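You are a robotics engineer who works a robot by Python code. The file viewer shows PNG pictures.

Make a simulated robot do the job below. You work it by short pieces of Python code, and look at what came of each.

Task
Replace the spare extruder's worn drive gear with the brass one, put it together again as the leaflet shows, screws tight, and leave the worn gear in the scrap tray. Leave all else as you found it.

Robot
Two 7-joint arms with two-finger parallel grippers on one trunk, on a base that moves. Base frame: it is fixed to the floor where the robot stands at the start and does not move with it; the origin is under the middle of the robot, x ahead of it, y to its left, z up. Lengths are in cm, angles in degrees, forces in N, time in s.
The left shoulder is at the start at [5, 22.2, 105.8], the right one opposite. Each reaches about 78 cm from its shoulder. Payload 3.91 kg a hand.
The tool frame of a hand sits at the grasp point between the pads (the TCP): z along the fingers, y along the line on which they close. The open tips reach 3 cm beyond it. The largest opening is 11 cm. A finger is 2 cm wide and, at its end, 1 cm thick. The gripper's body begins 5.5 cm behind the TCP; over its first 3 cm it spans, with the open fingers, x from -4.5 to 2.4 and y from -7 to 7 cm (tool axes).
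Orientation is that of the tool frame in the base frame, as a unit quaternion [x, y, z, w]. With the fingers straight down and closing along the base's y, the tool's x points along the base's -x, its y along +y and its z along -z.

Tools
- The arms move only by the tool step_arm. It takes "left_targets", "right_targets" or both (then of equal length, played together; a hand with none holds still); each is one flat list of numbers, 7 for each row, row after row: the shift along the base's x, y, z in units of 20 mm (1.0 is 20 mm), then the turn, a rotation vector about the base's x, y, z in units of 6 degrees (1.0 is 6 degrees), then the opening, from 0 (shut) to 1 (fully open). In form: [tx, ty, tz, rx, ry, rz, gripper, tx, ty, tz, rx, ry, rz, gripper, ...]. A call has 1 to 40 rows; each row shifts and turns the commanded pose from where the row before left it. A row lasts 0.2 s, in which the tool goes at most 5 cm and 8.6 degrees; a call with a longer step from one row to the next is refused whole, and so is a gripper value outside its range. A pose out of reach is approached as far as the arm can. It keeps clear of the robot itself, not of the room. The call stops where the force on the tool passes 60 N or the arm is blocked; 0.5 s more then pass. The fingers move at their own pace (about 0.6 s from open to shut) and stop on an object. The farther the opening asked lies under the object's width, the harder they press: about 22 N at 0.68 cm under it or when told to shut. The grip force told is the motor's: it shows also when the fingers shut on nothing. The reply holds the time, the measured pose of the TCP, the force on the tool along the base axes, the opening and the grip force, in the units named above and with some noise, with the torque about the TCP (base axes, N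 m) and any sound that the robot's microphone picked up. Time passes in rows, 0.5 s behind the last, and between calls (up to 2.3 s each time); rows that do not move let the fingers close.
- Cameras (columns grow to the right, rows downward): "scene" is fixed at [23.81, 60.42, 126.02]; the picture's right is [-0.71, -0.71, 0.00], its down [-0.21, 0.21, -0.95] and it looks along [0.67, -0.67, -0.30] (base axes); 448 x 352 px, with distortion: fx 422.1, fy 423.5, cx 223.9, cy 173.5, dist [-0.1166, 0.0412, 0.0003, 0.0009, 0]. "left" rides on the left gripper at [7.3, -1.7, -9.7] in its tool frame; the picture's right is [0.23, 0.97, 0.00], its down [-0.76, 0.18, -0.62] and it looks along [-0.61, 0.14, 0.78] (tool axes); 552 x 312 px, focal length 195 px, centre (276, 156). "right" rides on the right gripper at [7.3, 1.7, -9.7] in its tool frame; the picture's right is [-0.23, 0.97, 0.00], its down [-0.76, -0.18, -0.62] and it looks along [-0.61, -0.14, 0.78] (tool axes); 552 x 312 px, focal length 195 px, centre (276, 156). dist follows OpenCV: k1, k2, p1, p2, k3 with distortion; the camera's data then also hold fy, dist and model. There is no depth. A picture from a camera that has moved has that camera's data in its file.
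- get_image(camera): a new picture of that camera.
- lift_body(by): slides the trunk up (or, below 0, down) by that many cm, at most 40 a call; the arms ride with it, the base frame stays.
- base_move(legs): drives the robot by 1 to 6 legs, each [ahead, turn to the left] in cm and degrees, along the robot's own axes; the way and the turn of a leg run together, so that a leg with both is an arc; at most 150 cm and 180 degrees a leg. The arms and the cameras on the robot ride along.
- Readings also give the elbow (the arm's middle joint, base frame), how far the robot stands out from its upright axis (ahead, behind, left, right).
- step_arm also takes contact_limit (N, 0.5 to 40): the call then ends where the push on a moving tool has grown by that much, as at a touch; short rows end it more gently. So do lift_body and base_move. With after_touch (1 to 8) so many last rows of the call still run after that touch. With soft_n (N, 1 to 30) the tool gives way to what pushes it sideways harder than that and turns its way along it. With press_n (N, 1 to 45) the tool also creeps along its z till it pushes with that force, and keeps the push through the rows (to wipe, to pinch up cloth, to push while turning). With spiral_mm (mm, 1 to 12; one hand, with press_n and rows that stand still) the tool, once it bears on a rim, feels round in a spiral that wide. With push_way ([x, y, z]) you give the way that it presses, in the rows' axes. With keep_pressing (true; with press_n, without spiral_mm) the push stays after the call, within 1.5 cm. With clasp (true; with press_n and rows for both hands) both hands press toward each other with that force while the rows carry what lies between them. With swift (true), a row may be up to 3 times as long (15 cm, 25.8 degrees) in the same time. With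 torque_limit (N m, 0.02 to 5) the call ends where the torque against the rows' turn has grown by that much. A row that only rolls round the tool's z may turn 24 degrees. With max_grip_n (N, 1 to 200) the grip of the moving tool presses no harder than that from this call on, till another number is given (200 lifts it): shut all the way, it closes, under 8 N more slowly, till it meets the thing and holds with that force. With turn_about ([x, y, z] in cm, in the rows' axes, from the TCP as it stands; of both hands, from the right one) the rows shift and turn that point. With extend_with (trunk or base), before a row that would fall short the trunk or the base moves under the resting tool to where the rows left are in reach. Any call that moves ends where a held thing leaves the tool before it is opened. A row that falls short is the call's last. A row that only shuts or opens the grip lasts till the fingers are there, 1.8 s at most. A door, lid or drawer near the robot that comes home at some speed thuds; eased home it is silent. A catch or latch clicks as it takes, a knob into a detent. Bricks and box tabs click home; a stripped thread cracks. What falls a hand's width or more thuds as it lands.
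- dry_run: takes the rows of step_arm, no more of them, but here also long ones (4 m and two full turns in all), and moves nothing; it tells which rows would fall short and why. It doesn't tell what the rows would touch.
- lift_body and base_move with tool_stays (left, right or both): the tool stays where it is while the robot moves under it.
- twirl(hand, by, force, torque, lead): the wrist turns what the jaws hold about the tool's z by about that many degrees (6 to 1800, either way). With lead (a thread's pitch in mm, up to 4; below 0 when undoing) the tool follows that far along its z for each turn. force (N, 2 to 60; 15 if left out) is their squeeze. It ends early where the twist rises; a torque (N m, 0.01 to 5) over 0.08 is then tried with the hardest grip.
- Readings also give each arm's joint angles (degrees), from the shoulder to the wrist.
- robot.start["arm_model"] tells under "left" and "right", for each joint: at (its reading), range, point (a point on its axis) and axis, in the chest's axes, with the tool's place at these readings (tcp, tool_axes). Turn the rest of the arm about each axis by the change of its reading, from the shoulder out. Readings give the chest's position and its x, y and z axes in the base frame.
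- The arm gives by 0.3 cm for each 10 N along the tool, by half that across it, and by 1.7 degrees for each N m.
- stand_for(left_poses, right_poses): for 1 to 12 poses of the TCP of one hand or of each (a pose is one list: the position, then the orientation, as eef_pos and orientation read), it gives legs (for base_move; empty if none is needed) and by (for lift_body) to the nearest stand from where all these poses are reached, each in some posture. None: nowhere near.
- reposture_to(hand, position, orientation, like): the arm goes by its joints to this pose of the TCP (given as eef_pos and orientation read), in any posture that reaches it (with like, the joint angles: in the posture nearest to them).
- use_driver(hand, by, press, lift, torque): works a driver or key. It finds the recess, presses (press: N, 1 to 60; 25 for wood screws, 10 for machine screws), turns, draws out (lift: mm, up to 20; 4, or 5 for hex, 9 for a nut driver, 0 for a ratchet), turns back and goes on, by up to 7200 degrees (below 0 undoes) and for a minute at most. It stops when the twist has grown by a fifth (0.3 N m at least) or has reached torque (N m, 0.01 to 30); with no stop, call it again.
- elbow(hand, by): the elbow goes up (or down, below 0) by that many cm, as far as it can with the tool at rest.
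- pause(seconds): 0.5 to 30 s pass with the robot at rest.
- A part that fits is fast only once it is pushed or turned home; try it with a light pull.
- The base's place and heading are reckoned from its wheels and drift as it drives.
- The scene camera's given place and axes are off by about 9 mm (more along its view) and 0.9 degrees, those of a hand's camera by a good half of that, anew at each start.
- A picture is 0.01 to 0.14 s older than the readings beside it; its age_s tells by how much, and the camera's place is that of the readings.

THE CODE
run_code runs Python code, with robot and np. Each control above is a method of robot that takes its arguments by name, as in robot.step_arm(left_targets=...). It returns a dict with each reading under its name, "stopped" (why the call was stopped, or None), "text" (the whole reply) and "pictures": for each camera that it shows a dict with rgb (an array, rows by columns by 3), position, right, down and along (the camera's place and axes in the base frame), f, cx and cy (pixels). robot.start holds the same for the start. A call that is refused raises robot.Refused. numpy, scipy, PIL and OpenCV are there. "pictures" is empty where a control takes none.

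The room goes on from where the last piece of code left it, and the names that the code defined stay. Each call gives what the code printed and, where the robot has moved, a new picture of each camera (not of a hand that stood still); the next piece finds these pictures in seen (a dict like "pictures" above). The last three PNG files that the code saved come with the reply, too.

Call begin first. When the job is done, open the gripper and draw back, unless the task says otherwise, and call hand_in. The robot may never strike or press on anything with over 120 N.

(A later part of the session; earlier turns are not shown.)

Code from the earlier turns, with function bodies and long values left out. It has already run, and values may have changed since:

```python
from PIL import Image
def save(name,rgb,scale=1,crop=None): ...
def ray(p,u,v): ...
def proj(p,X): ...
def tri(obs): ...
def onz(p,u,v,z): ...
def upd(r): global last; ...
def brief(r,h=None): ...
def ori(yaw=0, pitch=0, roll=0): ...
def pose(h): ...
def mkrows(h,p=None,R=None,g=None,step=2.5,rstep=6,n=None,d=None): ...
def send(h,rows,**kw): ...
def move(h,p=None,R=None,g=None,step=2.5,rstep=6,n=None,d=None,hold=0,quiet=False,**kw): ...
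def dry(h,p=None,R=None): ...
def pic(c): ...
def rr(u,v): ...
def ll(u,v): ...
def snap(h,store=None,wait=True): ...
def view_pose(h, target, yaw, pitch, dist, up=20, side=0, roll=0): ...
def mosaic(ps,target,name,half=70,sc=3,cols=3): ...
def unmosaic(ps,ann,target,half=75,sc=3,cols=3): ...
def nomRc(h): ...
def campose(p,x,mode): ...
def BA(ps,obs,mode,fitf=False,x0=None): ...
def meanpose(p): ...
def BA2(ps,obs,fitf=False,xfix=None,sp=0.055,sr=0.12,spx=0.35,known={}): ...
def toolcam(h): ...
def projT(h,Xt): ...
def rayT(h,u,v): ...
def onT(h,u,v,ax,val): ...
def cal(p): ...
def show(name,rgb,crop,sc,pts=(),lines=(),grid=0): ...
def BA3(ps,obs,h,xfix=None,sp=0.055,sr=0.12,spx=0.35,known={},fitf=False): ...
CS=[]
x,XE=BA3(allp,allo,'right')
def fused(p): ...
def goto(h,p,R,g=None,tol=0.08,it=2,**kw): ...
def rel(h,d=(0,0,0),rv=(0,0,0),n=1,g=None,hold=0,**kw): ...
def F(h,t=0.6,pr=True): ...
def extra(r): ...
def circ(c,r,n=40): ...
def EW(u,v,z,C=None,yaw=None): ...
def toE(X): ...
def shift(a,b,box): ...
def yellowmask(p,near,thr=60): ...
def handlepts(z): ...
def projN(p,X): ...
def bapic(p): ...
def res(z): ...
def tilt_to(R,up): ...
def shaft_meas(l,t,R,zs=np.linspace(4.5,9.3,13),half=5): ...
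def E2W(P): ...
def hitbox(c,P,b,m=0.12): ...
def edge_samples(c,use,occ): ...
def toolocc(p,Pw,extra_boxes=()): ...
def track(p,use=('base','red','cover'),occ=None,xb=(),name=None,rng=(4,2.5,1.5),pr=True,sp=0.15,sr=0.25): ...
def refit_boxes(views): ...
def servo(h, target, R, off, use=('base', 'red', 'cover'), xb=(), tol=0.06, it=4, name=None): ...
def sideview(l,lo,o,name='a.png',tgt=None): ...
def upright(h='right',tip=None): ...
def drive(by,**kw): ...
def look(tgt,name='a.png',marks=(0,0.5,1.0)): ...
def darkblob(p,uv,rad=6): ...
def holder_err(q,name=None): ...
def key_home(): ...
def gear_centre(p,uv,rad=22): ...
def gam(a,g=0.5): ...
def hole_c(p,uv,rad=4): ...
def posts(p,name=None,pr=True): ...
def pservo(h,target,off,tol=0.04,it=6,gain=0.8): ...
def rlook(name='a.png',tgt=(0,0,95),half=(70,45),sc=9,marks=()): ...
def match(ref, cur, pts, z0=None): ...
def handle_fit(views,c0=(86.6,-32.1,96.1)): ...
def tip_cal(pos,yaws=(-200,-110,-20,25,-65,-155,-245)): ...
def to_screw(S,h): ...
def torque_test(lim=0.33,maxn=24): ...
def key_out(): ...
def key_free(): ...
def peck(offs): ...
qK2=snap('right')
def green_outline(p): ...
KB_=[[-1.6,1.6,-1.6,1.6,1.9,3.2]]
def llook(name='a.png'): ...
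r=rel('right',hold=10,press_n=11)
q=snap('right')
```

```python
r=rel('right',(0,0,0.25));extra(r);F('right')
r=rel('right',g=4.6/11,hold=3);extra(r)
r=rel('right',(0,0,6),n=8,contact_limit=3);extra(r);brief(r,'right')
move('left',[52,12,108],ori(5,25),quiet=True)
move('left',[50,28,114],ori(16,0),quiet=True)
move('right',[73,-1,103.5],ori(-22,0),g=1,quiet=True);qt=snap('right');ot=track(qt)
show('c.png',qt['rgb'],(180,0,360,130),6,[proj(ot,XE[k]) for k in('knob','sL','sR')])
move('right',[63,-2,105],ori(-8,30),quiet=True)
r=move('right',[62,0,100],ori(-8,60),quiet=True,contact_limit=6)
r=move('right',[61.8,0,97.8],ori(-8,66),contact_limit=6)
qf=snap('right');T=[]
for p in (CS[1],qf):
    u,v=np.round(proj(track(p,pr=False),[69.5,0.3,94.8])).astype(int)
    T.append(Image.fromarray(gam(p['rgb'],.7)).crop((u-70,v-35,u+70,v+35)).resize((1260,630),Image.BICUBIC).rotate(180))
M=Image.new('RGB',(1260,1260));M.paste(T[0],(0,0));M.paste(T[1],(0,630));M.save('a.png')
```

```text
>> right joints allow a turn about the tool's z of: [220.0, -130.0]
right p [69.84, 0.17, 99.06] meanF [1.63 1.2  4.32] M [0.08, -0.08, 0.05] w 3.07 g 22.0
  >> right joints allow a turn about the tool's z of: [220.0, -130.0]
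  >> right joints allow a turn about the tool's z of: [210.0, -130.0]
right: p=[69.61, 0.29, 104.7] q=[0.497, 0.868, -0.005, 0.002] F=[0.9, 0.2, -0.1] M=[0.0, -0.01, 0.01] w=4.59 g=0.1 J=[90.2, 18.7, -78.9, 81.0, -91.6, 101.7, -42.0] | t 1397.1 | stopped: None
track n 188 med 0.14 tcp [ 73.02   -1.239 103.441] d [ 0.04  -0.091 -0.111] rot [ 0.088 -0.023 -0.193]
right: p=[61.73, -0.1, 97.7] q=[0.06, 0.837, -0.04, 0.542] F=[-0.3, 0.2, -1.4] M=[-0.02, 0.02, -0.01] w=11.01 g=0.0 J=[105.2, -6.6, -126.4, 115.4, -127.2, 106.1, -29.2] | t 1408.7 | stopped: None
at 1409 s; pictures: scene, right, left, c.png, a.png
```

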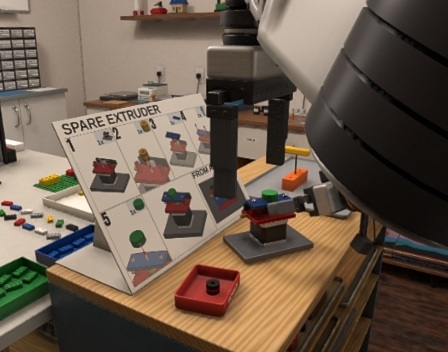

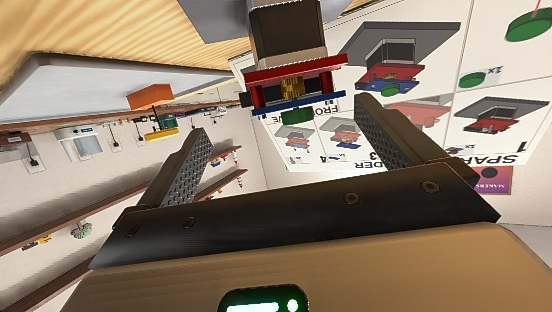

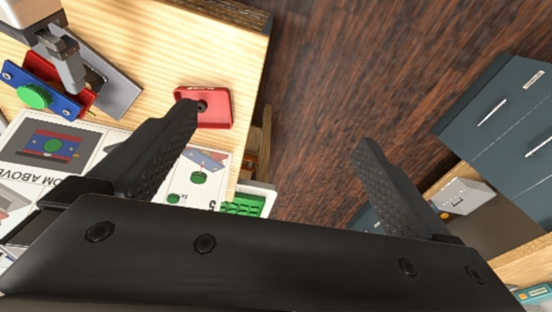

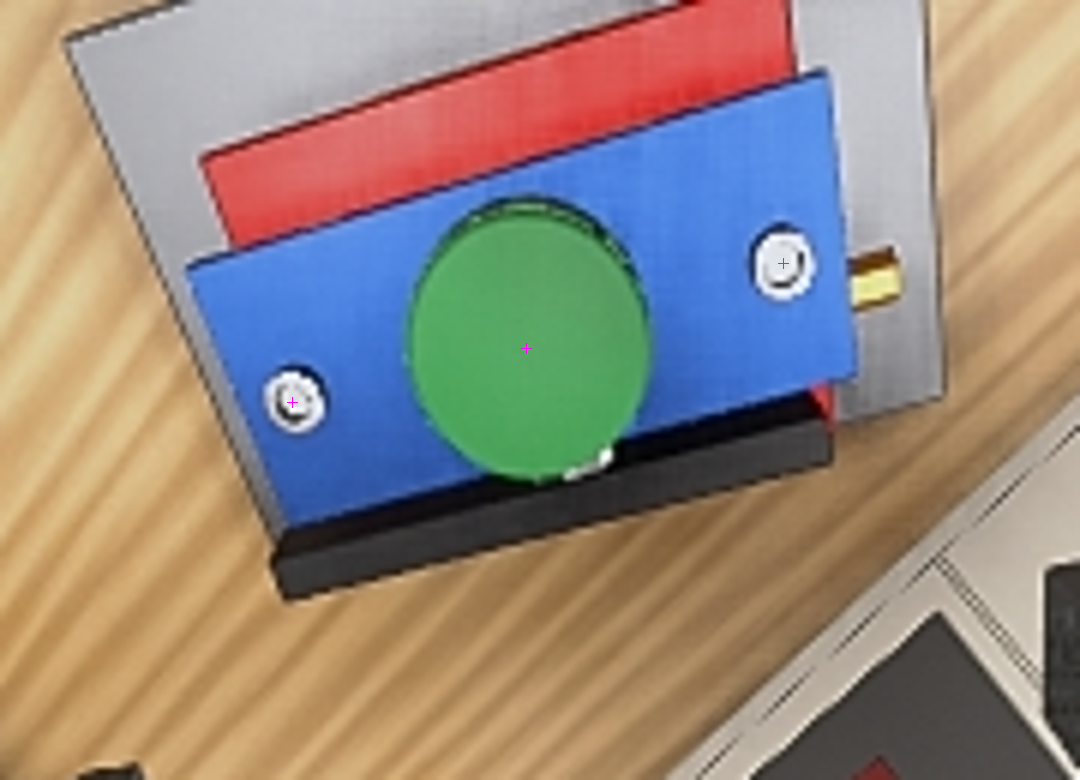

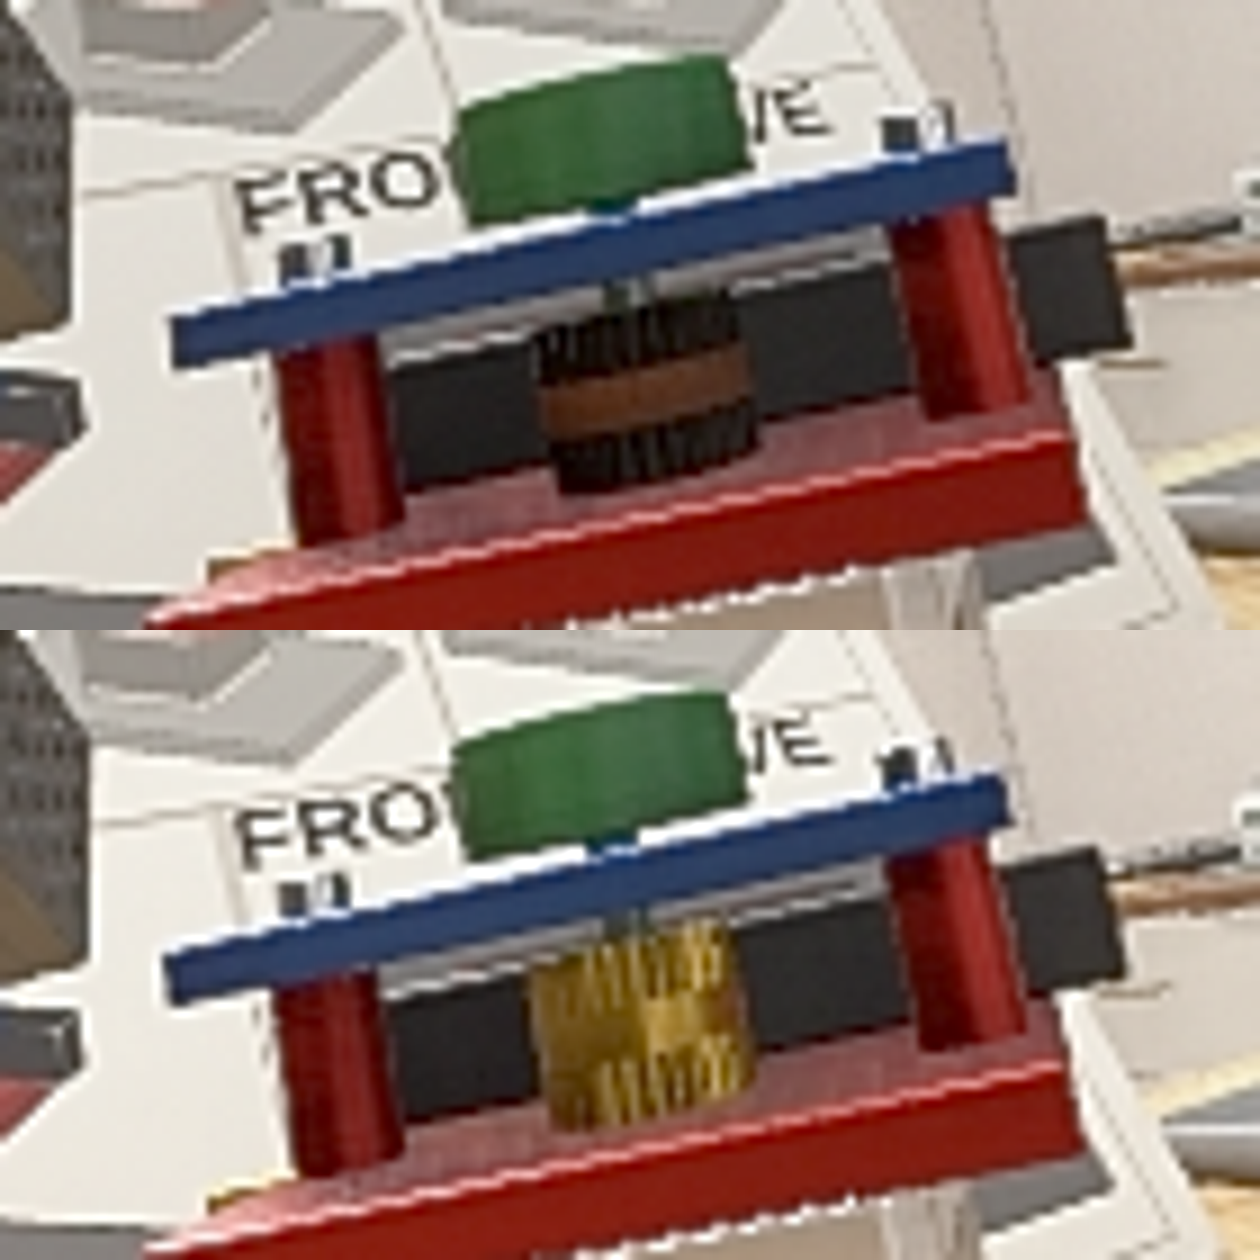

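```python
move('right',[58,-4,106],ori(-5,40),quiet=True)
move('right',[54,-16,120],ori(10,0),g=1)
move('left',[48,22,122],ori(16,0),g=1)
upd(robot.pause(seconds=1))
sc=pic('scene')
A=Image.fromarray(robot.start['pictures']['scene']['rgb']).crop((40,85,400,330)).resize((1080,735),Image.LANCZOS)
B=Image.fromarray(sc['rgb']).crop((40,85,400,330)).resize((1080,735),Image.LANCZOS)
M=Image.new('RGB',(1080,1470));M.paste(A,(0,0));M.paste(B,(0,735));M.save('a.png')
```

```text
right: p=[54.05, -16.35, 120.02] q=[-0.086, 0.996, 0.0, 0.003] F=[-0.3, 1.0, 0.4] M=[-0.01, 0.02, -0.02] w=11.01 g=0.2 J=[124.9, 50.2, -82.5, 120.9, -52.2, 106.2, -95.9] | t 1412.7 | stopped: None
left: p=[47.89, 21.96, 122.05] q=[-0.14, 0.99, 0.003, -0.001] F=[-0.1, 0.9, 0.6] M=[0.01, 0.0, 0.01] w=11.01 g=0.0 J=[130.2, 51.5, -91.7, 109.5, -55.4, 108.9, -116.7] | t 1414.2 | stopped: None
at 1415 s; pictures: scene, right, left, a.png
```

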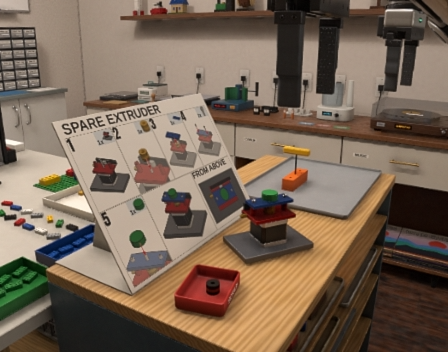

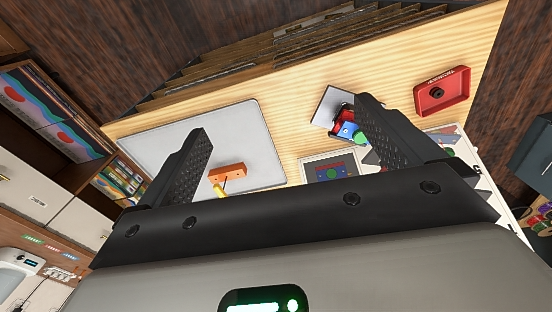

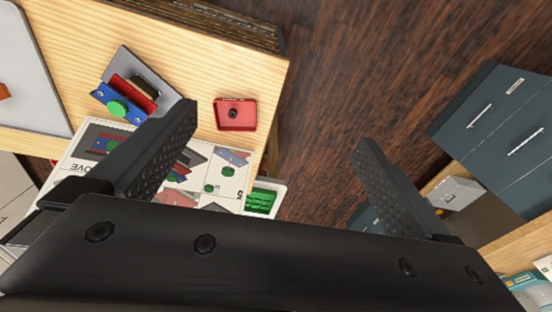

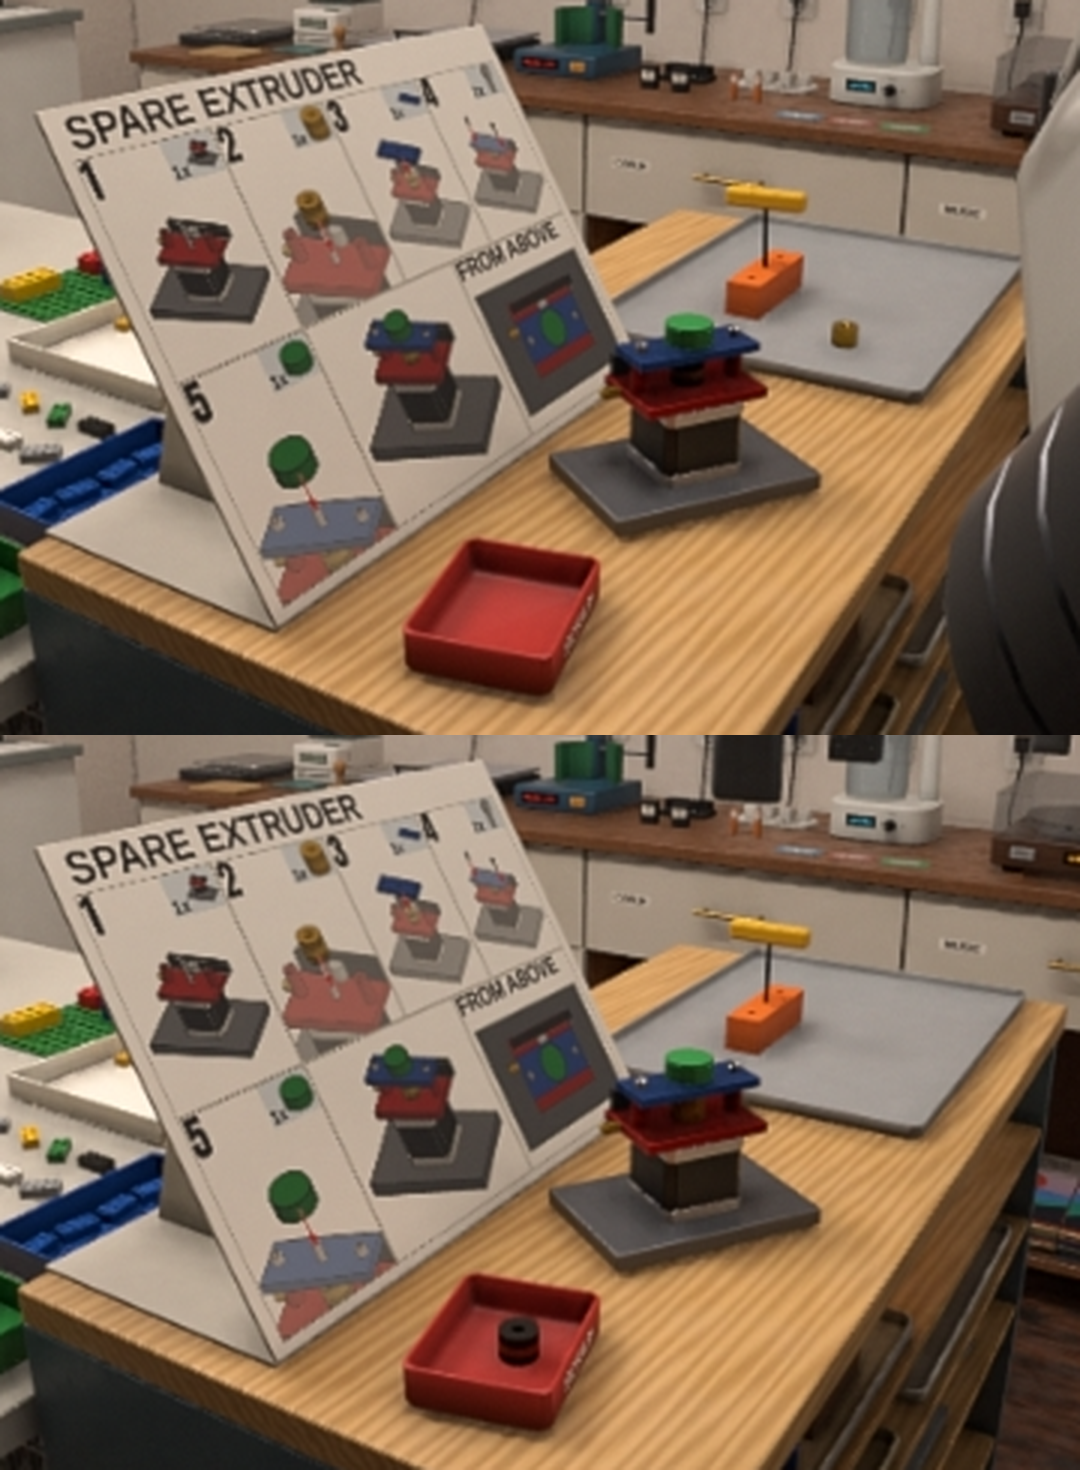

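Request:
hand_in()

```text
Handed in.
```

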